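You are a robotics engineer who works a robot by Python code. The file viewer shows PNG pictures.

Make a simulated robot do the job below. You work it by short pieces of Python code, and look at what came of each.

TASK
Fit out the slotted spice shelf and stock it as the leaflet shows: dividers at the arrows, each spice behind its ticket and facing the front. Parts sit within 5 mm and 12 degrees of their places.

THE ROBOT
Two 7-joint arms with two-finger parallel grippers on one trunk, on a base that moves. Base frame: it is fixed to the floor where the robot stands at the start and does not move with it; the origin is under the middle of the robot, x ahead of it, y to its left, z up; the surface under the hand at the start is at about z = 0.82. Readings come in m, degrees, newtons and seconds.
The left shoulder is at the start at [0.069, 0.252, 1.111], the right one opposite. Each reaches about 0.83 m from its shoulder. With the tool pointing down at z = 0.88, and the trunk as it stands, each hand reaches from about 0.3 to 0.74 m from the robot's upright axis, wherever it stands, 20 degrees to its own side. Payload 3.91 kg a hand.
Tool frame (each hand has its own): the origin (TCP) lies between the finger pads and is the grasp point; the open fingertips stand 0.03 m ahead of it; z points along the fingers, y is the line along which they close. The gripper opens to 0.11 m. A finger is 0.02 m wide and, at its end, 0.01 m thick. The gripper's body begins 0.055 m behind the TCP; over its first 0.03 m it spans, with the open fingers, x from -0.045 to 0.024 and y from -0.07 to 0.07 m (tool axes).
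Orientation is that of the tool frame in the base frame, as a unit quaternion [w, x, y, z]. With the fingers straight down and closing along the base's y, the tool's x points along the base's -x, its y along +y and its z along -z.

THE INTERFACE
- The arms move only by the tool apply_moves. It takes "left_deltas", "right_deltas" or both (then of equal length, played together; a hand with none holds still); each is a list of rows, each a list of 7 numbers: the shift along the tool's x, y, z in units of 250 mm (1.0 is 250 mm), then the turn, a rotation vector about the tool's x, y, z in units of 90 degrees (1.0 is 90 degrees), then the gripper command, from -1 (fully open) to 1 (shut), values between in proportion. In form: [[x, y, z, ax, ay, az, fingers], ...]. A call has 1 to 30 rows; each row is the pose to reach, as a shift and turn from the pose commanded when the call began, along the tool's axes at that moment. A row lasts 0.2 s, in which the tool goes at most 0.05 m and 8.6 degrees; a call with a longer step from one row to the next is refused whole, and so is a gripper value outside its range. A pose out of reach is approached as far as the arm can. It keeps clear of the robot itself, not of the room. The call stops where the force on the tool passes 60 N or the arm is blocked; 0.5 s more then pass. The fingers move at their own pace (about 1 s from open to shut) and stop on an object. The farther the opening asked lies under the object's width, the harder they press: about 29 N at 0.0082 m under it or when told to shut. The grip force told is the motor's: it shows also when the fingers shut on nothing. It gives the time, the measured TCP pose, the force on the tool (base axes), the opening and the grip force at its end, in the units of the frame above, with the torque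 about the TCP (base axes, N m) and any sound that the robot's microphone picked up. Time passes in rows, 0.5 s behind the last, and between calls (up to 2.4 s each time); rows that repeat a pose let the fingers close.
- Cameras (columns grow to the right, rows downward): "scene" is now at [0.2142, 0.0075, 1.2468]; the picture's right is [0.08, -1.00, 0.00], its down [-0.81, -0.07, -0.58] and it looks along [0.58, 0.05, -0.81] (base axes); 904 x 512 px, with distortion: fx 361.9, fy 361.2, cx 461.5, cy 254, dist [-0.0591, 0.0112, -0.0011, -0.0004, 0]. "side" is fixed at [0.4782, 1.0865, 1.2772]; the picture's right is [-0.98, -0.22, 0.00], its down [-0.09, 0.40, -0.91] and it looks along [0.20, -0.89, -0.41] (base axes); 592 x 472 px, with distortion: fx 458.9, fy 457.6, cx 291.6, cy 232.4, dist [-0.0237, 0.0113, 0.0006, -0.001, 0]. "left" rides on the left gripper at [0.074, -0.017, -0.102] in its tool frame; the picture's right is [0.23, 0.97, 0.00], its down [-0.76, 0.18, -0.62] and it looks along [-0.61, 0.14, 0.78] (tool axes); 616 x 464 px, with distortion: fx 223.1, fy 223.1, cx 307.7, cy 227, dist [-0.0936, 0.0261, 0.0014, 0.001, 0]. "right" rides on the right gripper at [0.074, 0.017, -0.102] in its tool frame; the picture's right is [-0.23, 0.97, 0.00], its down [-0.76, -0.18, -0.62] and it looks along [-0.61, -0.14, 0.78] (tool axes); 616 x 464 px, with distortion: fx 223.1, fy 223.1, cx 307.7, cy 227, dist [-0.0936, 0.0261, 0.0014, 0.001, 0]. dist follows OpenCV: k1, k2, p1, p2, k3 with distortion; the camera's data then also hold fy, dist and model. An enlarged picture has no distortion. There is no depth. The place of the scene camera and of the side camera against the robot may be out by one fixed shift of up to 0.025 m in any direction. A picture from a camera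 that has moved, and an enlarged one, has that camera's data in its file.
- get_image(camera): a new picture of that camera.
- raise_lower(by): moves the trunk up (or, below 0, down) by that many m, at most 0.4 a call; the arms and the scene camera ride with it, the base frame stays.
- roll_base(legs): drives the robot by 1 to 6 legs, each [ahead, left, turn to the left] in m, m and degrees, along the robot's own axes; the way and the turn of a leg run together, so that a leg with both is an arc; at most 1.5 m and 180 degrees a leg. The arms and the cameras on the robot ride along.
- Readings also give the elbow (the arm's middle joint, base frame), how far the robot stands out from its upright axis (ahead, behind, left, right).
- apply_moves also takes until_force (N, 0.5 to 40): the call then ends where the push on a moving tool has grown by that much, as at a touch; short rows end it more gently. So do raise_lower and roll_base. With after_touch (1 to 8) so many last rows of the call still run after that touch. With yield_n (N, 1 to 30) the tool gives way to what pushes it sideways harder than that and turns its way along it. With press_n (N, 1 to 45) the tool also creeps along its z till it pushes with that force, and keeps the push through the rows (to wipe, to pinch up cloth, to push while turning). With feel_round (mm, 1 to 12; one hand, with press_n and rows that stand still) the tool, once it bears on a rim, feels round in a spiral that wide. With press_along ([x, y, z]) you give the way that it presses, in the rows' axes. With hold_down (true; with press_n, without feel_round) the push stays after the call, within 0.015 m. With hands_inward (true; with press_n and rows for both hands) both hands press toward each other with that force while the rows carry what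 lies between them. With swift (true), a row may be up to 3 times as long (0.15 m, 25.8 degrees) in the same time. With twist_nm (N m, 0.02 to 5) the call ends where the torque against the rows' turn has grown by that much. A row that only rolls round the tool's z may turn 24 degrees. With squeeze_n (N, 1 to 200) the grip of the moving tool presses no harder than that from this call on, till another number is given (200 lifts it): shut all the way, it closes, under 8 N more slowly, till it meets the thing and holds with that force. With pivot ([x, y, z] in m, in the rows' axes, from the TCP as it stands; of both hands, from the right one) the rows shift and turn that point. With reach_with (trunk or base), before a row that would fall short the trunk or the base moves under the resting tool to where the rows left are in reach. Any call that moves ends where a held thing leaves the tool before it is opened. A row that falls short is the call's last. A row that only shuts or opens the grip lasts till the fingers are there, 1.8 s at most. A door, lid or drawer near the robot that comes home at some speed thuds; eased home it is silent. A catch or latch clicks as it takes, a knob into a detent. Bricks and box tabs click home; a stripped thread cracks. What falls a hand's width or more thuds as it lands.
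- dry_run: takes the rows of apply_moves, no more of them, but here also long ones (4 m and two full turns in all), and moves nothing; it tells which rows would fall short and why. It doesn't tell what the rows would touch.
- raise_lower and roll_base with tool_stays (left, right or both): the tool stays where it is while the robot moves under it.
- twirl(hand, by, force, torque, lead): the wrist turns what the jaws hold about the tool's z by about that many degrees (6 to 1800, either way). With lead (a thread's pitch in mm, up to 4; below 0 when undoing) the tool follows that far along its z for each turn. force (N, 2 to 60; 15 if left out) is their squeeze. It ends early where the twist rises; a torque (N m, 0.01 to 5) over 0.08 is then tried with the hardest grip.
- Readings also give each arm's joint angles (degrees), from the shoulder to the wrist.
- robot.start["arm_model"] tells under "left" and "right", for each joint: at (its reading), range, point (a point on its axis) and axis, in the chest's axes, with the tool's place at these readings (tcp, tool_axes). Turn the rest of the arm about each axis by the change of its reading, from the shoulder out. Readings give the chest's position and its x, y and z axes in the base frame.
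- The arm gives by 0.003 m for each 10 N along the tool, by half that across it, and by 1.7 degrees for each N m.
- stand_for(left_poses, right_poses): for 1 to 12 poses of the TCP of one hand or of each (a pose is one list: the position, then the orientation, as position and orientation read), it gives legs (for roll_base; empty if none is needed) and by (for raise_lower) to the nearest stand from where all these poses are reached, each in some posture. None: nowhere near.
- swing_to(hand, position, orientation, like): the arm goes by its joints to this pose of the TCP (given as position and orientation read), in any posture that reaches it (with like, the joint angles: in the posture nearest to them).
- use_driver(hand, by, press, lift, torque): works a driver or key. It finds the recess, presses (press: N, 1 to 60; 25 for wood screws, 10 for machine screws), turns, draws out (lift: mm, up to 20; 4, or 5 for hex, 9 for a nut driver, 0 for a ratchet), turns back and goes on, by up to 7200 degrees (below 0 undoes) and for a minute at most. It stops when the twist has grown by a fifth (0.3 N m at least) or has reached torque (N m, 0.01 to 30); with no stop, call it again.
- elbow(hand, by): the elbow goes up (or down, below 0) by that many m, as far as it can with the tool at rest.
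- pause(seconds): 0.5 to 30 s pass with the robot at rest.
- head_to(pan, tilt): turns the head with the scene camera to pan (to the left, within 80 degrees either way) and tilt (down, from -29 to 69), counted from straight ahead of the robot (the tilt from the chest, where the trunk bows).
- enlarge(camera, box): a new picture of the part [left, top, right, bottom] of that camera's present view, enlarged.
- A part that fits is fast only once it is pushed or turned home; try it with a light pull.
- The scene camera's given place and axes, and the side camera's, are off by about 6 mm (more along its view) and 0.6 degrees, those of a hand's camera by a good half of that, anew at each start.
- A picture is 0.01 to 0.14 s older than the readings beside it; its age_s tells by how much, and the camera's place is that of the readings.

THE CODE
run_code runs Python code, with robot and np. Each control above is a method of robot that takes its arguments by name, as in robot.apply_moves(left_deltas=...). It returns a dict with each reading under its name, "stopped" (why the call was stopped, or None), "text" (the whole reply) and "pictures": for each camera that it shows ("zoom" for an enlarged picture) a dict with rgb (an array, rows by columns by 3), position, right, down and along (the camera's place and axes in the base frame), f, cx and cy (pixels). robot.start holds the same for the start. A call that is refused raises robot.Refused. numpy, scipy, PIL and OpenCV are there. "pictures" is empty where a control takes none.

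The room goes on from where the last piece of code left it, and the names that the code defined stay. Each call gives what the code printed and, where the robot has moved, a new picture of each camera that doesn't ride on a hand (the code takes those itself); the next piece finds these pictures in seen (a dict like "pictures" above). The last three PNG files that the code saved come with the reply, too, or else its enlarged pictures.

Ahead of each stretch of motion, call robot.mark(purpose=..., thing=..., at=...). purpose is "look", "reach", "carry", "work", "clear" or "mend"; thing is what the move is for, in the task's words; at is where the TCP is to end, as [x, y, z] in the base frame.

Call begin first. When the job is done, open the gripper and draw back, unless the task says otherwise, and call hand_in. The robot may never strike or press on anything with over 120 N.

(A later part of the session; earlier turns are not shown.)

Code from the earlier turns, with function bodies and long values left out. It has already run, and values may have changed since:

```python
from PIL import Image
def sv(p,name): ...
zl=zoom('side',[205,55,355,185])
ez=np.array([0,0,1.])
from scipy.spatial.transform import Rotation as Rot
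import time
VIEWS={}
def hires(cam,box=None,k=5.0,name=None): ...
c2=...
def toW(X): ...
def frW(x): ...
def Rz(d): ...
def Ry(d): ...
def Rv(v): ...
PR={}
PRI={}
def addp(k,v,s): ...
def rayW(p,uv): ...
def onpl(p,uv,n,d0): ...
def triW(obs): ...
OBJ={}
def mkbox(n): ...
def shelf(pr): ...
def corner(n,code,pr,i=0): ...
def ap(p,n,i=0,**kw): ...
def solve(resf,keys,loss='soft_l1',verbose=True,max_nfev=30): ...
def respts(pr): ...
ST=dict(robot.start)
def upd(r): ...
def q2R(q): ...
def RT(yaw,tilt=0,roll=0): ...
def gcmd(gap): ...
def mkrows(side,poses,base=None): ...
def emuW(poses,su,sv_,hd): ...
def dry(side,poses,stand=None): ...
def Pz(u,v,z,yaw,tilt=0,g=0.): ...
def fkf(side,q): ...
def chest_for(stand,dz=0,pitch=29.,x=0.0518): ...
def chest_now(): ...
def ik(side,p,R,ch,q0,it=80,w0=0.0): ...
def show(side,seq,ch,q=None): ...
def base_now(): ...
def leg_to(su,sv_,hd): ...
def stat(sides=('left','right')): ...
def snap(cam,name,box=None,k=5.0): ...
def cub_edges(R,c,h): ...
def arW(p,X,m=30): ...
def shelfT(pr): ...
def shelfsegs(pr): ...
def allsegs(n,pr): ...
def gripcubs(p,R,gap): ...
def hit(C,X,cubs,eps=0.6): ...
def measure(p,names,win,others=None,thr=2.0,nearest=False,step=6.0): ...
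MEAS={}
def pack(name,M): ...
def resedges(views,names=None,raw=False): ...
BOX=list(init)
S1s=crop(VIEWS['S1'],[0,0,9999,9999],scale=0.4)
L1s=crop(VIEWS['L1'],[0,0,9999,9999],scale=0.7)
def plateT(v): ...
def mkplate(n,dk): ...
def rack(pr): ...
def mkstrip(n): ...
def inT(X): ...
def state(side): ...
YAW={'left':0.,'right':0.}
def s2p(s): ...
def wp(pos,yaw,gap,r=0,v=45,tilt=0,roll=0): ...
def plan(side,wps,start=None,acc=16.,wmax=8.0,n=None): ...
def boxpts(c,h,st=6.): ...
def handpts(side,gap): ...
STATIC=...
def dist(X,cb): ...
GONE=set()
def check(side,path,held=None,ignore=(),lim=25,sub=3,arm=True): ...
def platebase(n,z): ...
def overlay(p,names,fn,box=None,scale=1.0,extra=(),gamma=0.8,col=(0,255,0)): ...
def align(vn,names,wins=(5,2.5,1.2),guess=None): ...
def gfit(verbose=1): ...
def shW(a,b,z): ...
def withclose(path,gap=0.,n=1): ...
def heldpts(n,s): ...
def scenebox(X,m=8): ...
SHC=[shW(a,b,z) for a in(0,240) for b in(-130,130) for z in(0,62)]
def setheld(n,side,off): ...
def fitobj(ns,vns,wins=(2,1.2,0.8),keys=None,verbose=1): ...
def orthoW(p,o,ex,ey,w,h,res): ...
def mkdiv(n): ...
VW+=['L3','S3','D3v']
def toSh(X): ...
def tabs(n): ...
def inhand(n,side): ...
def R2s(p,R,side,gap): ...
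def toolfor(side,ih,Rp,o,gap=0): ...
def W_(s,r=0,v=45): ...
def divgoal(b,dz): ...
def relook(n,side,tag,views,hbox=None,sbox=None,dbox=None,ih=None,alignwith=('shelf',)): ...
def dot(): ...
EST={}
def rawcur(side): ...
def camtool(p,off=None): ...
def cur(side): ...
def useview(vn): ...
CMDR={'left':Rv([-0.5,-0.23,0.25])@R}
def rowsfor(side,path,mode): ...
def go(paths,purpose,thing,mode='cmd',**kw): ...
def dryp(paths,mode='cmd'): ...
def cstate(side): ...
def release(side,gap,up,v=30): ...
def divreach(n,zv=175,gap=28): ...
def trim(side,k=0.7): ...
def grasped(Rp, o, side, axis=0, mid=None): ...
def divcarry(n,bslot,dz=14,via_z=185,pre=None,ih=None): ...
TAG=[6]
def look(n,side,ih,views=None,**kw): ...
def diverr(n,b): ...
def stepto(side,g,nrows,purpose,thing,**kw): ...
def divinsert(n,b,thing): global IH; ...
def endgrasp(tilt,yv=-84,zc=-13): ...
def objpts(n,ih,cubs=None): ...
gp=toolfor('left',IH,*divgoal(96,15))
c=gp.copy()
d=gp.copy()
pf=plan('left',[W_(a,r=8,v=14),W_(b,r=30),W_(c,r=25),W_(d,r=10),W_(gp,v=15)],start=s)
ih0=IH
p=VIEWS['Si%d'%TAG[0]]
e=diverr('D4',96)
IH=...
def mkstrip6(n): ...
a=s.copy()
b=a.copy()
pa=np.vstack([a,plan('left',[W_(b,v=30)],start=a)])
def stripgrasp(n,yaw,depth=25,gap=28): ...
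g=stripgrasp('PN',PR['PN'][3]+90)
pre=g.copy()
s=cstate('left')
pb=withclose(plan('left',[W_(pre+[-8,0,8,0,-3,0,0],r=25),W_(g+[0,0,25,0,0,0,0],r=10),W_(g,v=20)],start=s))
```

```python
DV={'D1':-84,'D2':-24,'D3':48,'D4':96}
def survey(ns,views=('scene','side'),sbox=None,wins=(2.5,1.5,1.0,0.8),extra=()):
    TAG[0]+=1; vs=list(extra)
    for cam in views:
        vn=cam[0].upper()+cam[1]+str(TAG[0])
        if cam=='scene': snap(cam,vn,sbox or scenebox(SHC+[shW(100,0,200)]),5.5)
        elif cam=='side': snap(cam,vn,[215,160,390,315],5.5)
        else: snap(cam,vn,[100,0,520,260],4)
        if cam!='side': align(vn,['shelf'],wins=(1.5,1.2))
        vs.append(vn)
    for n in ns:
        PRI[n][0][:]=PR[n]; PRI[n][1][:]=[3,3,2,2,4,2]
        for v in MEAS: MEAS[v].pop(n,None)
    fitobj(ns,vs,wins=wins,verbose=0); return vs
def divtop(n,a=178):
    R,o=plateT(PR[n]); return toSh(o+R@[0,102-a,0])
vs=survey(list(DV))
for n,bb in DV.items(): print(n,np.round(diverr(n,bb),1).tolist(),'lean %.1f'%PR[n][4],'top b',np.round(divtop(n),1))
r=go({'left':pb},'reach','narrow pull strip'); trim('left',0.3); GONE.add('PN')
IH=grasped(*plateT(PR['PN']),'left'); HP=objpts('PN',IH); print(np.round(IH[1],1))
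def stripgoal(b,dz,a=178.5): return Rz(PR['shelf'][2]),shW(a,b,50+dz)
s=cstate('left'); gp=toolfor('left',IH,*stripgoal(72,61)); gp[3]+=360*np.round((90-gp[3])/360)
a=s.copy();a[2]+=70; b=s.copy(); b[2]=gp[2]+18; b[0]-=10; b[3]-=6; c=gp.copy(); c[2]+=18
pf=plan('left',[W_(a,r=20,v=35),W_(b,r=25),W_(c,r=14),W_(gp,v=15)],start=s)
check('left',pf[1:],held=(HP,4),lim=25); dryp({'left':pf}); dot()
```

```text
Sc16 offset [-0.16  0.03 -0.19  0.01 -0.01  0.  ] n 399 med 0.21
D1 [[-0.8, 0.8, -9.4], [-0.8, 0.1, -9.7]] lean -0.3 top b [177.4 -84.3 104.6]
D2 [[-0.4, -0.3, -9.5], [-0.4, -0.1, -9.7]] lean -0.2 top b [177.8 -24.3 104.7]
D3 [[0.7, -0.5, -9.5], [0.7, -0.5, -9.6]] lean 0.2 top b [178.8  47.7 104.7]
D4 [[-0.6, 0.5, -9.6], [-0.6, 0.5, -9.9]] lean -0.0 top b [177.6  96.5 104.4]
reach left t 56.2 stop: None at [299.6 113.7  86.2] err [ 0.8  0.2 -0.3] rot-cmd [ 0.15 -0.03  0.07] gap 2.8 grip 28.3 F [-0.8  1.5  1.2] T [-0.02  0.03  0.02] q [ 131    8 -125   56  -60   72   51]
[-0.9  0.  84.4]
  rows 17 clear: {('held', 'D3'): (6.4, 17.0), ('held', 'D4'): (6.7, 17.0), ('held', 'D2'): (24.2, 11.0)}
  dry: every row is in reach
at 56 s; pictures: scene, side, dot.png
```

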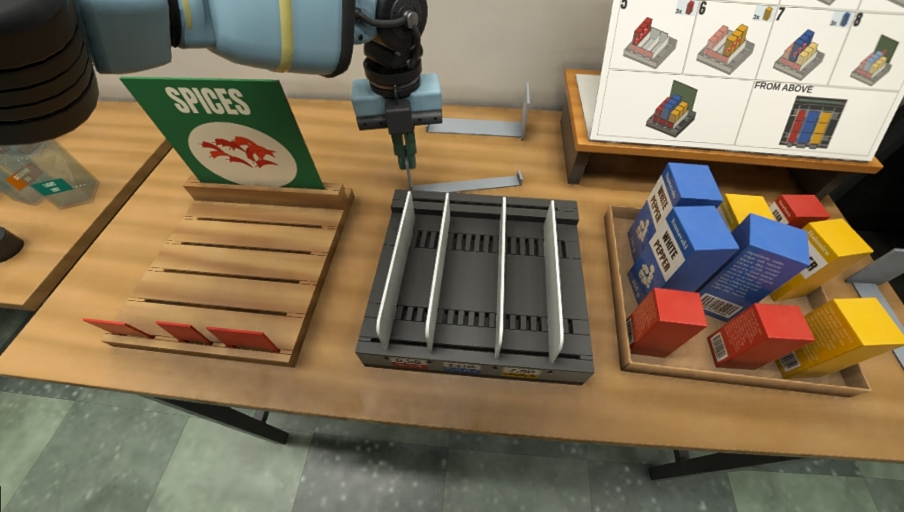

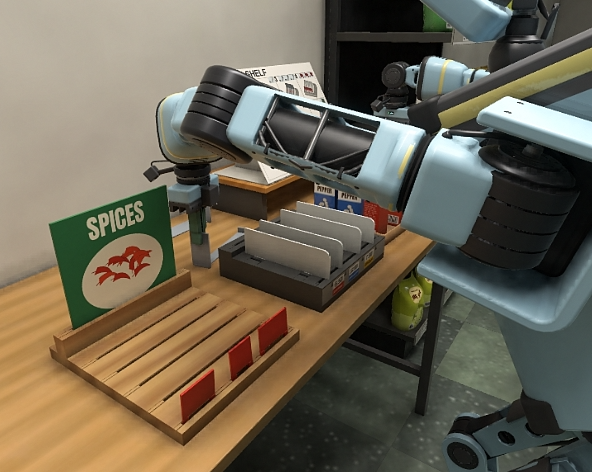

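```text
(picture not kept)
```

```python
def relook(n,side,tag,views,hbox=None,sbox=None,dbox=None,ih=None,alignwith=('shelf',),wins=(2.5,1.5,1.0,0.8)):
    if ih is not None: setheld(n,side,ih)
    vs=[]
    for cam in views:
        vn=cam[0].upper()+cam[1]+tag
        if cam=='scene': snap(cam,vn,sbox or scenebox(SHC+[shW(180,0,200),shW(0,0,200)]),5.5)
        elif cam=='side': snap(cam,vn,dbox or [215,160,390,300],5.5)
        else: snap(cam,vn,hbox or [0,0,616,260],3.2)
        if cam!='side': align(vn,list(alignwith),wins=(2,1.2))
        vs.append(vn)
    fitobj([n],vs,wins=wins); return vs
def striperr(n,b):
    R,o=plateT(PR[n]); return np.round(toSh([o,o+R@[-184,0,0],o+R@[0,0,80]])-[[178.5,b,50],[-5.5,b,50],[178.5,b,130]],1)
r=go({'left':pf},'carry','narrow pull strip'); trim('left',0.3); ih0=IH
IH=look('PN','left',IH,alignwith=('shelf','D1','D2','D3')); print(striperr('PN',72).tolist(),np.round(IH[1],1),np.round(Rot.from_matrix(IH[0]@ih0[0].T).as_rotvec(degrees=True),2))
def pair(ns,X,cams=('Sc','Si'),m=25,h=520,tag=None):
    ims=[]
    for c in cams:
        p=VIEWS[c+str(tag or TAG[0])]; bx=np.clip(arW(p,X,m),0,[p['rgb'].shape[1],p['rgb'].shape[0]]*2); overlay(p,ns,'a1.png',box=bx,scale=min(1.5,h/(bx[3]-bx[1])),gamma=0.7); im=np.array(Image.open('a1.png'))[:h]
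        ims.append(np.pad(im,((0,h-im.shape[0]),(0,4),(0,0))))
    Image.fromarray(np.hstack(ims)).save('a1.png')
pair(['PN'],[shW(-10,100,50),shW(-10,40,130),shW(200,100,200),shW(200,40,100)])
```

```text
carry left t 60.2 stop: None at [179.4  63.  197.1] err [ 0.2 -1.  -0.1] rot-cmd [0.07 0.16 0.12] gap 2.8 grip 28.3 F [-0.5 -0.6  0.1] T [ 0.04 -0.03 -0.01] q [ 143   17 -108   88  -66   82  -25]
Le17 offset [ 0.03  1.32  0.01  0.03 -0.05 -0.04] n 364 med 0.24
Sc17 offset [-0.23  0.08 -0.38 -0.   -0.04 -0.  ] n 577 med 0.27
PN [179.37  65.35 112.57  -0.18   0.2    0.2 ] +- [0.09 0.12 0.17 0.06 0.08 0.18]
{'Le17': (79, 0.34), 'Sc17': (102, 0.62), 'Si17': (95, 0.2)}
[[0.2, 0.5, 60.8], [0.2, -0.4, 61.4], [0.4, 0.2, 60.8]] [-0.8  0.2 84.4] [-0.09 -0.09 -0.21]
at 60 s; pictures: scene, side, a1.png
```

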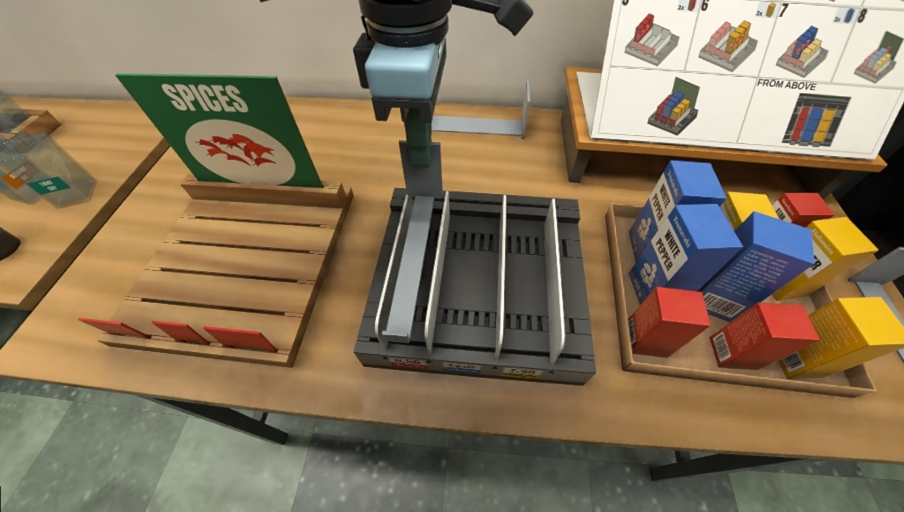

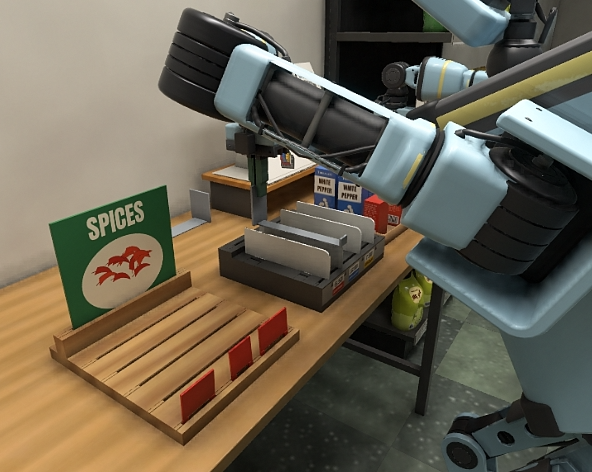

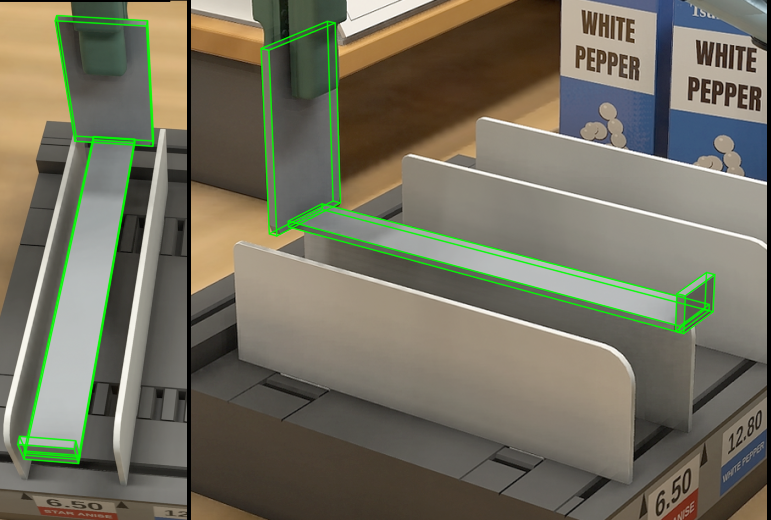

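```python
g=toolfor('left',IH,*stripgoal(72.1,-1.2,a=179))
stepto('left',g,8,'carry','narrow pull strip',until_force=5)
IH=look('PN','left',IH,alignwith=('shelf','D1','D2','D3')); print(striperr('PN',72).tolist()); dot()
```

```text
carry left t 63.5 stop: stopped in row 8 (left hand): the force on the tool changed by as much as was asked; the commanded pose now lies on the row's line, as far along as the tool got at [179.6  62.8 136.6] err [-0.3 -1.6  1.6] rot-cmd [-0.08  0.3  -0.14] gap 2.8 grip 28.9 F [0.5 1.1 0.4] T [ 0.04  0.01 -0.03] q [ 137   17 -111   90  -71   75  -24]
Le18 offset [ 0.14  0.45 -0.16 -0.04 -0.04  0.06] n 332 med 0.34
Sc18 offset [-0.22  0.01 -0.35  0.   -0.03  0.01] n 563 med 0.29
PN [179.12  63.86  51.97  -0.63   0.13  -0.24] +- [0.13 0.18 0.33 0.08 0.12 0.24]
{'Le18': (29, 0.28), 'Sc18': (79, 0.52), 'Si18': (32, 0.31)}
[[-0.1, -1.0, 0.2], [-0.1, -0.4, 0.6], [0.1, -0.7, 0.2]]
at 64 s; pictures: scene, side, dot.png
```

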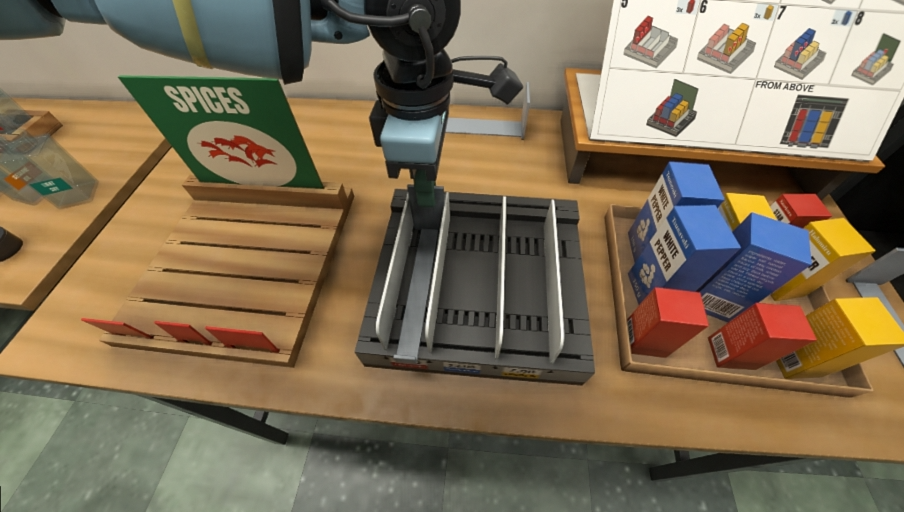

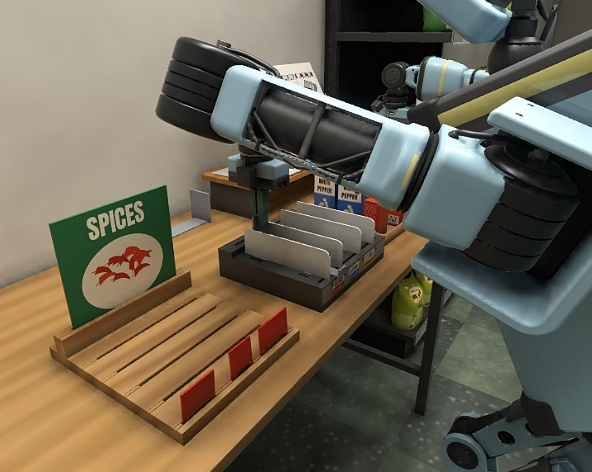

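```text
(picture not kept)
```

```python
GONE.discard('PN'); trim('left',0.4)
s=cstate('left'); a=s.copy(); a[6]=22; b=a.copy(); b[2]+=70; c=np.array([110,260,225,50,0,0,28.])
pa=np.vstack([a,plan('left',[W_(b,r=30,v=35),W_(c)],start=a)]); check('left',pa[1:],lim=40)
if dryp({'left':pa}): r=go({'left':pa},'clear','narrow pull strip'); trim('left',0.4)
trim('right',0.7)
TAG[0]+=1; vn='Ri%d'%TAG[0]; snap('right',vn,[100,0,520,260],3.2); align(vn,['PM','Y1','Y2'],wins=(2,1.2)); EST['right']=(ST['t'],)+camtool(VIEWS[vn],PR['v_'+vn]*0.7)
g=stripgrasp('PM',PR['PM'][3]-90,gap=24); pb=withclose(plan('right',[W_(g,v=25)],start=cstate('right'))); check('right',pb[:-1],lim=35); print(np.round(pb,1)); dot()
```

```text
rows 9 clear: {('finger', 'PN'): (8.5, 1.0), ('finger', 'D3'): (16.1, 1.0), ('finger', 'D4'): (18.4, 1.0)}
  dry: every row is in reach
clear left t 66.2 stop: None at [110.2 259.5 225.2] err [ 0.2 -0.5  0.2] rot-cmd [-0.13  0.08 -0.18] gap 27.0 grip 0.1 F [ 0.  -0.1  0.5] T [-0.01  0.02  0.  ] q [ 148   53 -105  113  -71   91  -72]
Ri19 offset [-0.71  0.54 -0.49  0.05  0.03  0.01] n 131 med 0.38
  rows 4 clear: {('finger', 'PM'): (9.9, 2.3)}
[[ 173.9 -572.   139.2  -90.7   -0.1    0.    25.7]
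 [ 173.5 -572.3  117.4  -90.7   -0.     0.    25. ]
 [ 173.  -572.6   96.1  -90.7   -0.     0.    24.3]
 [ 172.8 -572.7   86.6  -90.7    0.     0.    24. ]
 [ 172.8 -572.7   86.6  -90.7    0.     0.     0. ]]
at 66 s; pictures: scene, side, dot.png
```

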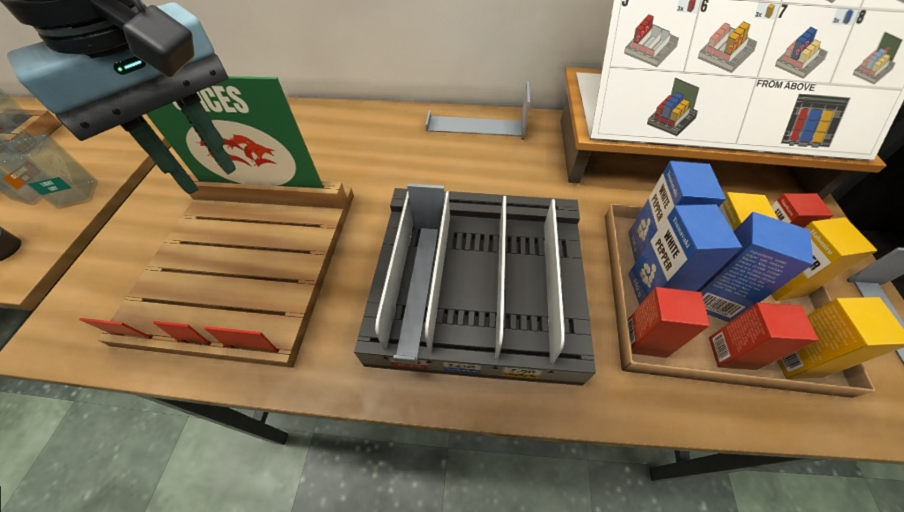

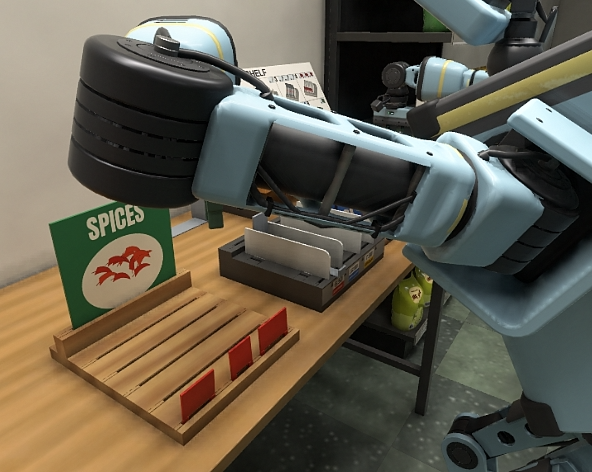

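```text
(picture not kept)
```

```python
r=go({'right':pb},'reach','medium pull strip'); trim('right',0.4); GONE.add('PM')
IH=grasped(*plateT(PR['PM']),'right'); HP=objpts('PM',IH); print(np.round(IH[1],1))
s=cstate('right'); gp=toolfor('right',IH,*stripgoal(-54,62,a=179)); 
a=s.copy();a[2]=262; a[1]+=5; c=gp.copy(); c[2]=262
pf=plan('right',[W_(a,r=70,v=45),W_(c,r=50),W_(gp,v=22)],start=s)
check('right',pf[1:],held=(HP,4),lim=30)
if dryp({'right':pf}):
    r=go({'right':pf},'carry','medium pull strip'); trim('right',0.4); ih0=IH
    IH=look('PM','right',IH,alignwith=('shelf','D1','D2','D3')); print(striperr('PM',-54).tolist(),np.round(IH[1],1),np.round(Rot.from_matrix(IH[0]@ih0[0].T).as_rotvec(degrees=True),2))
    pair(['PM'],[shW(-10,-20,50),shW(-10,-90,130),shW(200,-20,200),shW(200,-90,100)],h=440)
```

```text
reach right t 67.8 stop: None at [ 171.  -572.9   86.7] err [-1.9 -0.2  0.1] rot-cmd [-0.23  0.16  0.1 ] gap 3.0 grip 29.5 F [-0.4  0.2  0.7] T [ 0.03 -0.01  0.03] q [122  71 -99  73  93 -86  93]
[ 0.6  0.  84.9]
  rows 18 clear: {('held', 'D2'): (7.3, 18.0), ('held', 'D1'): (7.5, 18.0)}
  dry: every row is in reach
carry right t 72.1 stop: None at [180.1 -60.6 199.6] err [1.4 0.8 0.9] rot-cmd [ 0.03  0.05 -0.23] gap 3.0 grip 28.7 F [-1.5  0.2  0. ] T [ 0.01 -0.04  0.  ] q [134  20 -94  89 104 -91 159]
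Ri20 offset [-1.7   0.27  0.55  0.07 -0.03  0.07] n 326 med 0.25
Sc20 offset [-0.01  0.06 -0.37  0.01 -0.01 -0.  ] n 474 med 0.3
PM [179.09 -60.53 114.55  -0.48   0.15   0.02] +- [0.09 0.13 0.2  0.06 0.08 0.18]
{'Ri20': (92, 0.66), 'Sc20': (112, 0.92), 'Si20': (47, 1.18)}
[[0.9, 0.6, 62.8], [0.9, 0.7, 63.3], [1.1, 0.6, 62.8]] [-0.1  0.2 85. ] [ 0.13 -0.08 -0.14]
at 72 s; pictures: scene, side, a1.png
```

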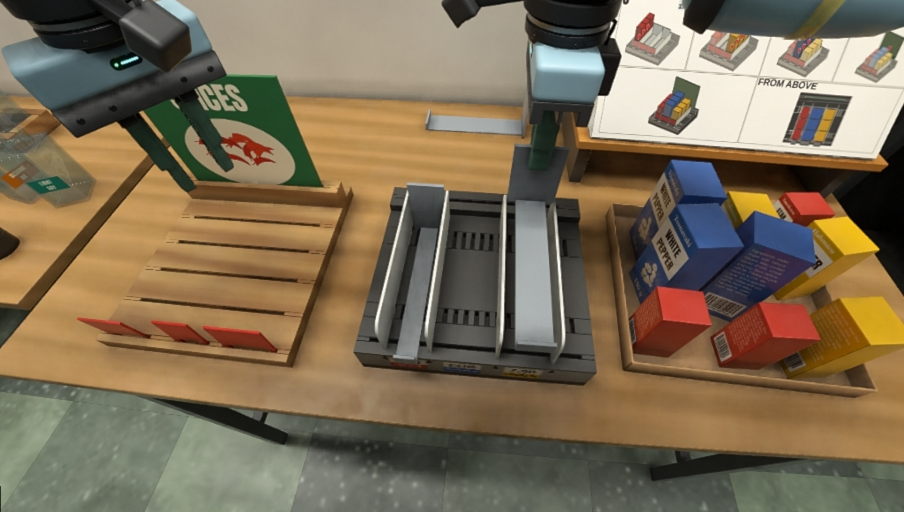

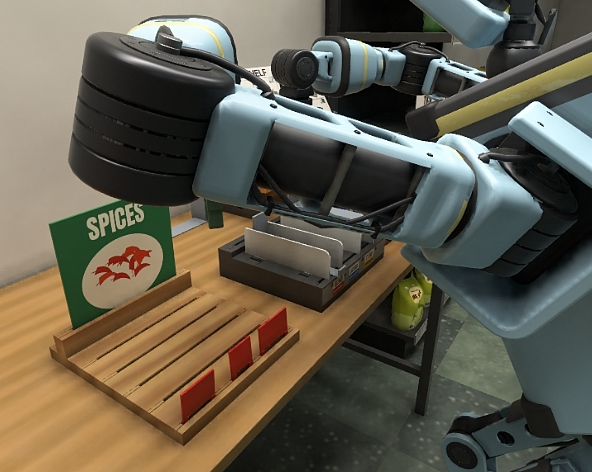

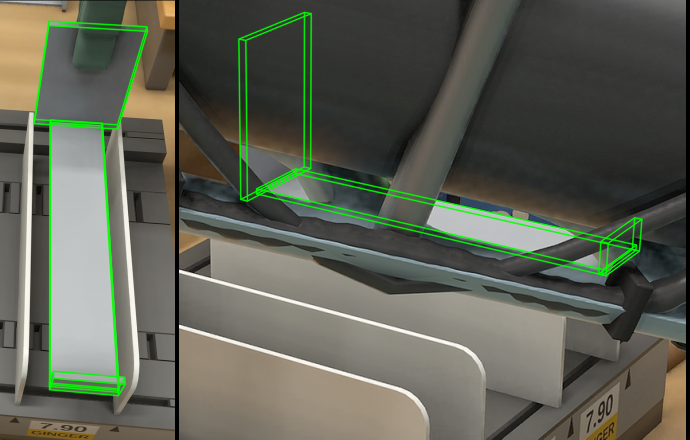

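```python
MEAS['Si20'].pop('PM',None); fitobj(['PM'],['Ri20','Sc20'],wins=(1.0,0.8)); IH=inhand('PM','right'); print(striperr('PM',-54).tolist())
def lower(side,g,first,nrows,purpose,thing,**kw):
    s=state(side); g=g.copy(); g[3]+=360*np.round((s[3]-g[3])/360); a=g.copy(); a[2]=s[2]-first
    return go({side:np.vstack([a,np.linspace(a,g,nrows+1)[1:]])},purpose,thing,mode='meas',**kw)
g=toolfor('right',IH,*stripgoal(-54.2,-1.2,a=179))
lower('right',g,3,7,'carry','medium pull strip',until_force=5)
IH=look('PM','right',IH,views=('right','scene'),alignwith=('shelf','D1','D2','D3')); print(striperr('PM',-54).tolist()); dot()
```

```text
PM [179.08 -60.51 114.75  -0.48   0.12   0.05] +- [0.1  0.13 0.24 0.06 0.09 0.19]
{'Ri20': (91, 0.68), 'Sc20': (112, 1.0)}
[[0.9, 0.6, 63.0], [0.9, 0.7, 63.4], [1.0, 0.6, 63.0]]
carry right t 75.0 stop: None at [179.6 -63.  137.1] err [ 1.2 -2.   1.8] rot-cmd [ 0.06  0.2  -0.11] gap 3.0 grip 29.0 F [-0.2 -0.7  4.5] T [-0.01  0.01  0.01] q [128  21 -97  92  99 -86 161]
Ri21 offset [-2.16  1.32 -0.27  0.01 -0.05 -0.01] n 313 med 0.38
Sc21 offset [-0.15  0.06 -0.41  0.01 -0.04 -0.01] n 484 med 0.29
PM [177.85 -61.86  51.93  -0.49   0.15  -0.15] +- [0.12 0.17 0.34 0.08 0.12 0.23]
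{'Ri21': (43, 0.4), 'Sc21': (94, 0.6)}
[[-0.4, -0.7, 0.2], [-0.4, -0.6, 0.6], [-0.1, -0.5, 0.2]]
at 75 s; pictures: scene, side, dot.png
```

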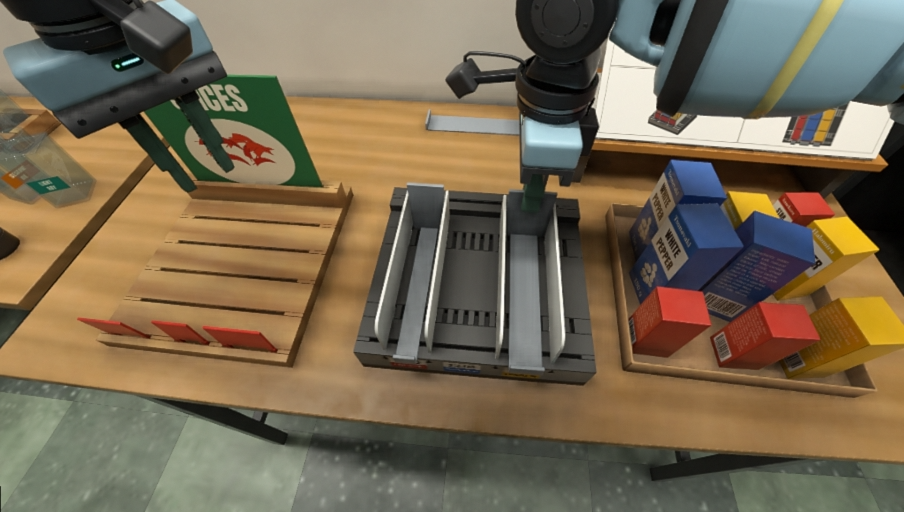

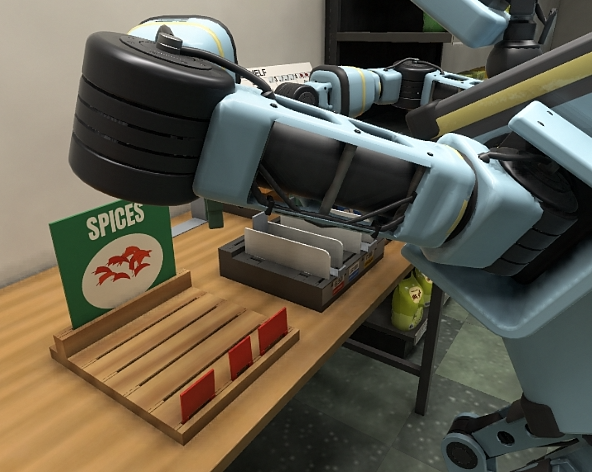

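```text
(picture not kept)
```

```python
GONE.discard('PM'); trim('right',0.3)
s=cstate('right'); a=s.copy(); a[6]=22; b=a.copy(); b[2]=232; c=np.array([70,-335,232,0,0,0,70.])
pa=np.vstack([a,plan('right',[W_(b,r=35,v=35),W_(c)],start=a)]); check('right',pa[1:],lim=40)
if dryp({'right':pa}): r=go({'right':pa},'clear','medium pull strip'); trim('right',0.4)
B=(-255,-10,-30); pw=PR['PW']; print(pw)
seqW=[Pz(400,-40,200,0),Pz(pw[0],pw[1],170,0),Pz(pw[0],pw[1],86,0),Pz(pw[0],pw[1],200,0),Pz(179,6,215,90),Pz(179,6,135,90)]
print(dry('left',seqW,B)); show('left',seqW,chest_for(B)); print(leg_to(*B)); print(ST['stands out']); dot()
```

```text
rows 16 clear: {('finger', 'PM'): (8.8, 1.0), ('finger', 'D1'): (21.9, 1.0), ('finger', 'D2'): (22.0, 1.0)}
  dry: every row is in reach
clear right t 79.5 stop: None at [  72.  -336.2  230.1] err [ 2.  -1.2 -1.9] rot-cmd [ 0.09  0.03 -0.  ] gap 69.9 grip 0.1 F [-0.5 -0.7 -0.3] T [ 0.02  0.01 -0.02] q [ 131   70  -82  119  104 -105   52]
[483.7133 -73.5167   1.7686 -90.4812   0.       0.    ]
every row is in reach
   [400. -40. 200.] [ 136   44  -99   81  -79   94 -113] err 0 elbow [253 230 360]
   [483.7133 -73.5167 170.    ] [ 129   29  -99   48  -81   93 -131] err 0 elbow [260 138 339]
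   [483.7133 -73.5167  86.    ] [ 120   30  -96   50  -86   87 -130] err 0 elbow [264 142 292]
   [483.7133 -73.5167 200.    ] [ 132   27 -100   45  -79   96 -132] err 0 elbow [256 132 355]
   [179.   6. 215.] [139  58 -89 131 -70  96  15] err 0 elbow [229 307 361]
   [179.   6. 135.] [129  59 -94 135 -83  90  16] err 0 elbow [235 310 323]
[0.08627146292008366, 0.009295162096022776, -30.363455181489666]
[0.512, 0.297, 0.571, 0.624]
at 80 s; pictures: scene, side, dot.png
```

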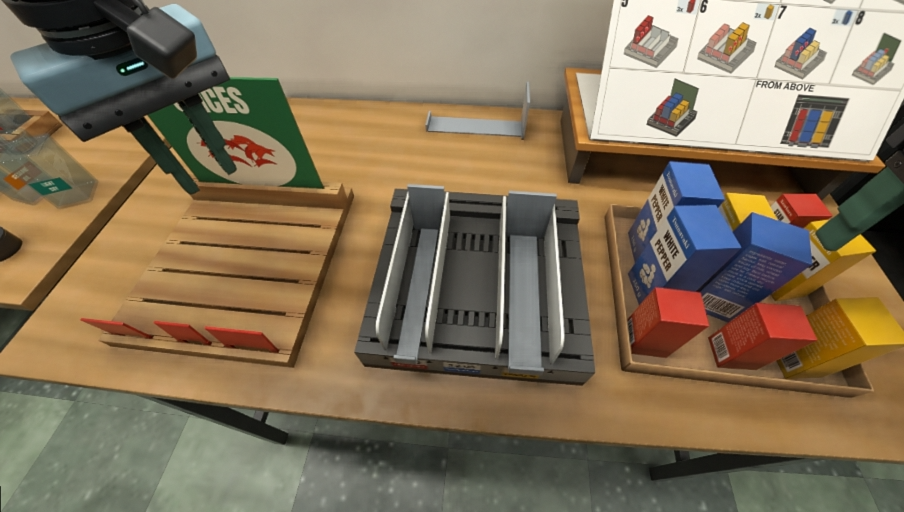

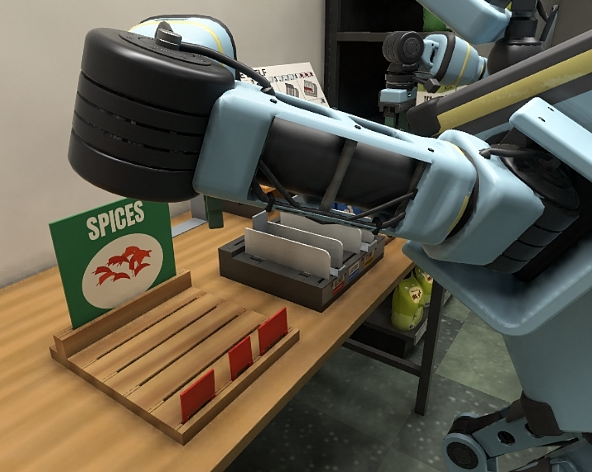

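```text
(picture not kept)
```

```python
def armpts(side,q=None):
    cp,CR=chest_now(); x,Rc,pts,ax=fkf(side,np.array(ST[side+'_joint angles']) if q is None else q); return pts@CR.T*1000+cp,ax@CR.T
def cylsegs(c,a,r,h0,h1,n=20):
    e1=np.cross(a,[0.3,0.2,1]);e1/=np.linalg.norm(e1);e2=np.cross(a,e1); th=np.linspace(0,2*np.pi,n+1); S=[]
    for h in(h0,h1):
        P_=[c+a*h+r*(np.cos(t)*e1+np.sin(t)*e2) for t in th]; S+=list(zip(P_[:-1],P_[1:]))
    return S
pts,ax=armpts('right'); p,R=cur('right'); w=p-R[:,2]*190
pz=hires('side',[365,15,465,110],6); pz['name']='D0'
overlay(pz,[],'a1.png',extra=cylsegs(w,ax[5],42,-35,35),gamma=0.6)
# wall and leaflet
X,e=triW([(L1s,(123,429)),(S1s,(1147,203)),(c2,(1253,64))]); print('leaf BL',X,e)
zl['name']='D0';zl['cam']='side'; C,d=rayW(zl,c_:=np.array([[64,61],[403,27],[544,349],[254,472]],float)); s_=np.linalg.solve(np.c_[d[1],-d[2],d[3]],d[0]); Pl=np.array([d[0],d[1]*s_[0],d[2]*s_[1],d[3]*s_[2]]); Pl=C+Pl*np.linalg.norm(X-C)/np.linalg.norm(Pl[3]); print(np.round(Pl,1))
print('table back edge',onpl(S1s,[(100,112),(700,137),(1000,153)],ez,1.8)); print('wall foot in D0',onpl(c2,[(0,548),(90,512),(780,228)],ez,1.8))
pw_=hires('side',[300,0,360,130],5); pw_['name']='D0'; sv(pw_,'a2.png')
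```

```text
leaf BL [ 323.6371 -154.2789  106.4891] [array([2.2, 0.5]), array([ 0.2, -0.4]), array([ 1.5, -0.5])]
[[ 469.2 -152.4  367.3]
 [ 467.4 -573.8  366.4]
 [ 320.6 -576.8  106.2]
 [ 322.5 -155.4  107.2]]
table back edge [[534.2594 880.3769   1.8   ]
 [541.9565 238.6331   1.8   ]
 [539.5565 -67.3234   1.8   ]]
wall foot in D0 [[561.8559 316.8812   1.8   ]
 [560.874  281.8577   1.8   ]
 [558.9667 -75.0001   1.8   ]]
at 80 s; pictures: a1.png, a2.png
```

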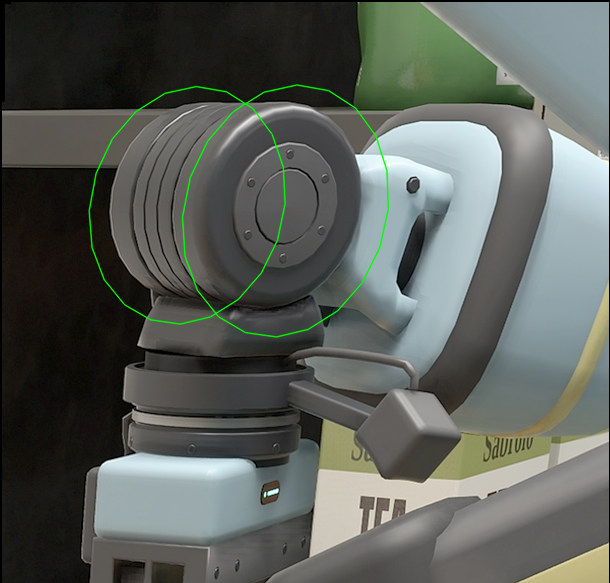

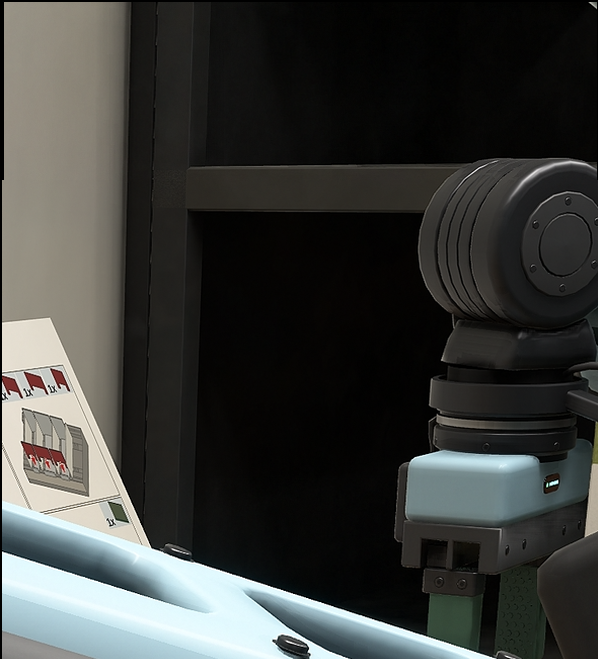

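```python
def handpts(side,gap):
    sy=-17 if side=='left' else 17; d={}
    d['finger']=np.concatenate([boxpts([0,s*(gap/2+t/2),z],[w,t/2,hz],4) for s in(-1,1) for t,z,hz,w in((10.5,25,5,10),(12.5,10,10,11),(16,-22,22,13),(17,-56,12,13))])
    th=np.linspace(0,2*np.pi,24,endpoint=False); cyl=lambda r,zs:np.array([[r*np.cos(a),r*np.sin(a),z] for a in th for z in zs])
    d['body']=np.concatenate([boxpts([0,0,-81],[25,56,26]),boxpts([-35,0,-85],[11,20,22]),cyl(39,[-110,-125,-140]),cyl(50,[-160,-175,-190,-210,-225])])
    d['cam']=boxpts([74,sy,-115],[21,19,18]); return d
STATIC['wall']=[(np.eye(3),np.array([593,0,200.]),np.array([48,1000,600]))]; STATIC['leaflet']=[(Ry(29.4),np.array([397,-364,236.]),np.array([4,212,151]))]
B=(-280,-105,-25); ug=pw[0]-13
seqW=[Pz(380,-40,200,0),Pz(ug,pw[1],150,0),Pz(ug,pw[1],86,0),Pz(ug,pw[1],200,0),Pz(179,-7,215,90),Pz(179,-7,135,90)]
txt=dry('left',seqW,B); print(txt); show('left',seqW,chest_for(B))
def drive(stand,purpose,thing,side):
    u,v,h=base_now(); p,R=cur(side); end=np.array([stand[0],stand[1],0])+Rz(stand[2]-h)@(p-[u,v,0])
    E={s:cur(s)[1].T@CMDR[s] for s in CMDR}
    robot.mark(purpose=purpose,thing=thing,at=[float(x) for x in frW(end)])
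    r=upd(robot.roll_base(legs=[leg_to(*stand)])); dh=base_now()[2]-h
    for s in CMDR: CMDR[s]=cur(s)[1]@E[s]; YAW[s]+=dh
    stat()
if txt.startswith('every'): drive(B,'reach','wide pull strip','left')
dot()
```

```text
every row is in reach
   [380. -40. 200.] [ 136   49  -98   83  -80   95 -121] err 0 elbow [197 206 355]
   [470.7133 -73.5167 150.    ] [ 127   32  -97   49  -83   92 -138] err 0 elbow [221 108 326]
   [470.7133 -73.5167  86.    ] [ 120   33  -95   50  -86   87 -138] err 0 elbow [223 110 291]
   [470.7133 -73.5167 200.    ] [ 132   30  -99   46  -80   96 -140] err 0 elbow [217  99 353]
   [179.  -7. 215.] [139  66 -89 130 -72  99   0] err 0 elbow [151 294 345]
   [179.  -7. 135.] [127  68 -92 133 -84  92   0] err 0 elbow [152 300 311]
t 81.6 stopped None base [-280.  -104.   -24.9]
left [236.8 -66.3 224.7] yaw 24.67 zaxis [-0.04  0.08] gap 27.0 grip 0.0 F [-1.2  0.5  0.2] T [0.01 0.02 0.04] q [ 148   53 -106  113  -70   90  -72]
right [ -51.4 -587.9  229.9] yaw -25.29 zaxis [0.05 0.09] gap 69.9 grip 0.0 F [-0.4 -0.3  0.1] T [-0.    0.01  0.04] q [ 131   70  -82  119  104 -105   52]
at 82 s; pictures: scene, side, dot.png
```

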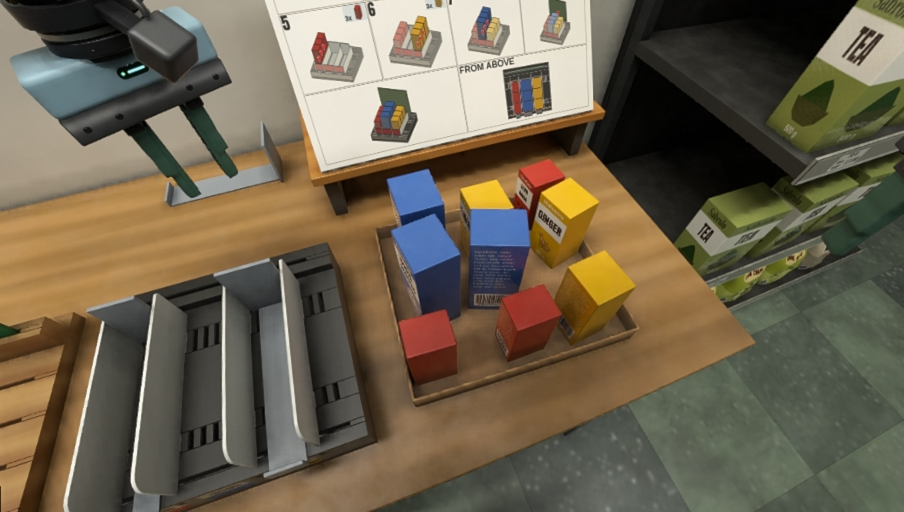

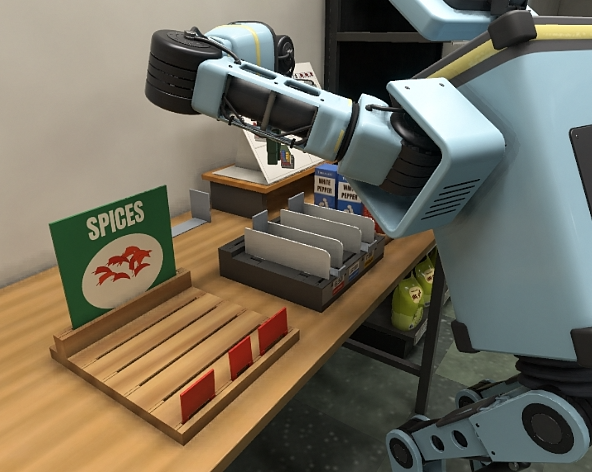

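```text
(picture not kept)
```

```python
TAG[0]+=1; vn='Sc%d'%TAG[0]; snap('scene',vn,[60,100,660,512],5); align(vn,['shelf','PW']+BOX,wins=(3,2,1.2))
vl='Le%d'%TAG[0]; snap('left',vl,[0,0,616,260],3.2); align(vl,['shelf','PW','B2'],wins=(3,2,1.2))
VW=[v for v in VW if v!='D3v']+[vn,vl,'Le4','Le6','Le10','Le13','Le14','Le17','Le18','Ri19','Ri20','Ri21','Sc9']
STAT=['shelf','PW','sign','Sa','Sb','Sc']+BOX
def gfit2():
    ks=['c_scene','c_side','c_left','c_right','shift','z0','shelf','dS','slots','dR','dY','dB','trayz']+[n for n in STAT if n!='shelf']+['v_'+v for v in VW]
    solve(resedges(VW,STAT),ks,loss='cauchy',verbose=0,max_nfev=5)
    for k in ks[:13]: print(k,np.round(PR[k],2))
    print({v:np.round(PR['v_'+v][:3],1).tolist() for v in VW if VIEWS[v]['cam'] in('left','right')})
for v in VW:
    if VIEWS[v]['cam'] in('left','right'): PRI['v_'+v][1][:3]=0.7
old=PR['shelf'].copy(); oz=PR['z0'].copy(); t=time.time(); gfit2(); print(time.time()-t)
dsh=PR['shelf']-old; print(dsh,PR['z0']-oz)
for n in ['D1','D2','D3','D4','PN','PM']: PR[n][:3]+=[dsh[0],dsh[1],(PR['z0']-oz)[0]]; PR[n][3]+=dsh[2]
print(PR['PW']); dot()
```

```text
Sc22 offset [ 1.32 -0.48 -0.02 -0.01 -0.01  0.  ] n 937 med 0.4
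Le22 offset [ 0.54  0.43 -0.39 -0.08  0.07  0.17] n 238 med 0.2
c_scene [ 2.97  3.91 -1.56 -0.11  0.37  0.34]
c_side [ 3.33 -2.4   3.27  0.08  0.11  0.4 ]
c_left [-0.03 -1.85 -6.29 -0.03 -0.02 -0.08]
c_right [ 0.63  0.4   4.13 -0.06  0.04 -0.17]
shift [  6.01 -11.16  -0.25]
z0 [1.66]
shelf [ 0.17 -5.86 -0.55]
dS [260.   240.02  49.92 205.06  61.86]
slots [ 12.     2.93  42.35  61.78 147.31 176.79  13.14  18.97 218.65 223.18]
dR [39.18 49.22 94.31]
dY [ 51.24  49.42 109.31]
dB [ 59.13  49.4  139.29]
trayz [4.06]
{'L0': [0.1, -0.9, -0.3], 'R0': [-0.3, 1.2, -0.2], 'L1': [0.7, -0.1, 0.2], 'R1v': [0.3, 1.5, -0.2], 'L2': [0.3, -0.5, -0.3], 'R2v': [-0.7, 0.1, 0.3], 'L3': [-0.1, -1.0, 0.8], 'Le22': [-0.0, -0.2, -0.3], 'Le4': [0.6, 0.1, -0.7], 'Le6': [0.7, -1.3, 0.7], 'Le10': [0.4, -0.1, -1.0], 'Le13': [0.7, -0.5, 0.2], 'Le14': [-1.1, 0.9, 0.9], 'Le17': [0.2, 0.9, 0.1], 'Le18': [0.2, -0.3, 0.0], 'Ri19': [-0.5, 0.0, 0.2], 'Ri20': [-0.5, -0.2, 0.3], 'Ri21': [-0.9, 0.6, -0.5]}
21.74877381324768
[ 0.0225 -0.1384 -0.0971] [-0.1107]
[483.55   -74.4665   1.698  -90.6091  -0.0197   0.0062]
at 82 s; pictures: dot.png
```

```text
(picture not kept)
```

```python
useview(vl); ys=PR['shelf'][2]; trim('left',0.5)
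g=stripgrasp('PW',PR['PW'][3]+90,gap=26); g[0]-=13; pre=g.copy(); pre[2]+=48; via=pre.copy(); via[:3]+=[-45,22,25]
pb=plan('left',[W_(via,r=45),W_(pre,r=14,v=30),W_(g,v=20)],start=cstate('left')); check('left',pb,lim=40)
if dryp({'left':pb}):
    r=go({'left':withclose(pb)},'reach','wide pull strip'); trim('left',0.4); GONE.add('PW')
    IH=grasped(*plateT(PR['PW']),'left'); HP=objpts('PW',IH); print(np.round(IH[1],1),'elbow',toW(ST['left_elbow']))
    s=cstate('left'); gp=toolfor('left',IH,*stripgoal(12,62,a=179)); gp[3]+=360*np.round((90-gp[3])/360)
    a=s.copy();a[:3]+=[-4,10,55]; b=s.copy(); b[:3]=[400,-35,gp[2]+40]; b[3]+=15; c=gp.copy(); c[2]+=40
    pf=plan('left',[W_(a,r=25,v=35),W_(b,r=40),W_(c,r=25),W_(gp,v=18)],start=s)
    check('left',pf[1:],held=(HP,4),lim=40); dryp({'left':pf})
dot()
```

```text
rows 11 clear: {('finger', 'PW'): (10.9, 11.0), ('arm', 'wall'): (16.4, 9.0), ('arm', 'leaflet'): (22.5, 8.0), ('body', 'wall'): (24.5, 11.0), ('body', 'leaflet'): (28.5, 8.7), ('finger', 'riser'): (35.4, 11.0)}
  dry: every row is in reach
reach left t 84.6 stop: None at [469.1 -75.9  86.2] err [-1.5 -1.5 -0.2] rot-cmd [-0.06 -0.1  -0.1 ] gap 3.0 grip 29.0 F [-0.5  0.4  0.7] T [-0.02  0.01  0.02] q [ 124   31 -109   49  -76   81 -140]
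[-14.3   0.   84.6] elbow [220.6473 101.685  312.3   ]
  rows 16 clear: {('held', 'PN'): (4.3, 16.0), ('held', 'PM'): (4.7, 14.7), ('held', 'D3'): (7.3, 16.0), ('held', 'D2'): (7.4, 16.0), ('arm', 'wall'): (20.9, 1.0), ('arm', 'leaflet'): (26.9, 1.0), ('body', 'wall'): (28.9, 1.0), ('held', 'wall'): (30.7, 1.0), ('body', 'leaflet'): (32.9, 1.0), ('held', 'table'): (35.7, 1.0), ('finger', 'PM'): (39.2, 16.0)}
  dry: every row is in reach
at 85 s; pictures: scene, side, dot.png
```

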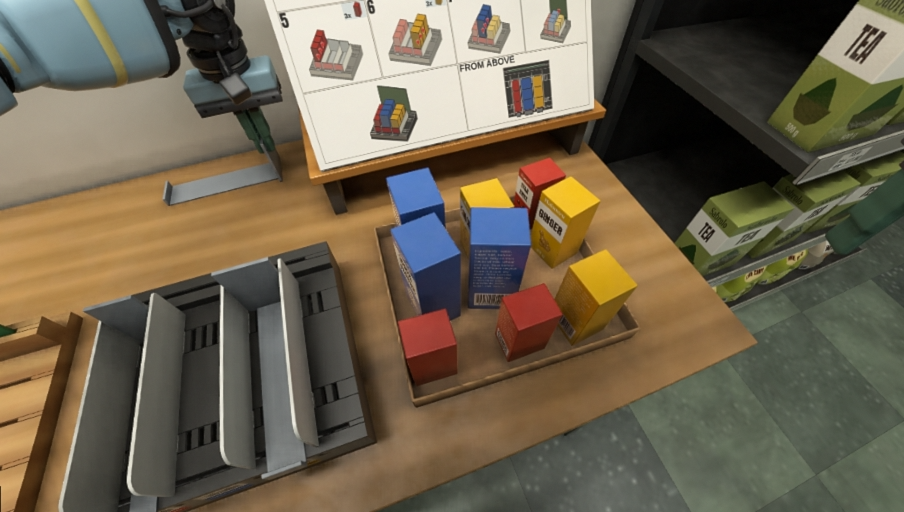

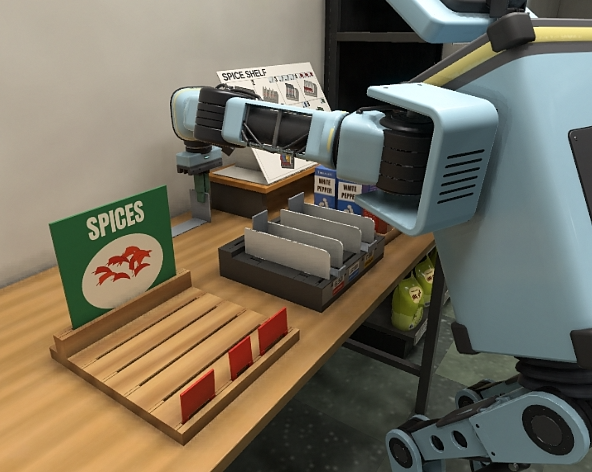

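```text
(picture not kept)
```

```python
c[2]+=6; b[2]+=6; d=gp.copy(); d[2]+=26
pf=plan('left',[W_(a,r=25,v=35),W_(b,r=40),W_(c,r=18),W_(d,v=20),W_(gp,v=15)],start=s); check('left',pf[1:],held=(HP,4),lim=20)
r=go({'left':pf},'carry','wide pull strip'); trim('left',0.4); ih0=IH; print('elbow',toW(ST['left_elbow']))
IH=look('PW','left',IH,alignwith=('shelf','D1','D2','D3','PM')); print(striperr('PW',12).tolist(),np.round(IH[1],1),np.round(Rot.from_matrix(IH[0]@ih0[0].T).as_rotvec(degrees=True),2))
pair(['PW'],[shW(-10,50,50),shW(-10,-30,130),shW(200,50,200),shW(200,-30,100)],h=440)
```

```text
rows 17 clear: {('held', 'PN'): (4.3, 17.0), ('held', 'PM'): (4.8, 17.0), ('held', 'D3'): (7.3, 17.0), ('held', 'D2'): (7.4, 17.0)}
carry left t 88.6 stop: None at [179.3  -8.7 199. ] err [0.1 1.4 0.8] rot-cmd [-0.18 -0.19 -0.05] gap 3.0 grip 29.0 F [ 0.1 -0.1 -0.2] T [-0.05 -0.03 -0.03] q [ 147   66 -104  130  -73   92   -2]
elbow [142.0618 294.9237 369.4   ]
Le23 offset [ 2.52  1.38 -0.64 -0.02  0.11  0.03] n 363 med 0.53
Sc23 offset [ 0.34  1.    0.57 -0.12  0.04 -0.05] n 418 med 0.56
PW [180.88   5.27 114.51  -0.46  -0.16  -0.25] +- [0.07 0.12 0.15 0.06 0.07 0.15]
{'Le23': (83, 0.66), 'Sc23': (111, 0.58), 'Si23': (115, 0.41)}
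[[2.1, 0.9, 62.9], [2.1, 0.6, 62.3], [1.9, 1.2, 62.8]] [-12.8   0.4  83.8] [ 0.08  0.05 -0.12]
at 89 s; pictures: scene, side, a1.png
```

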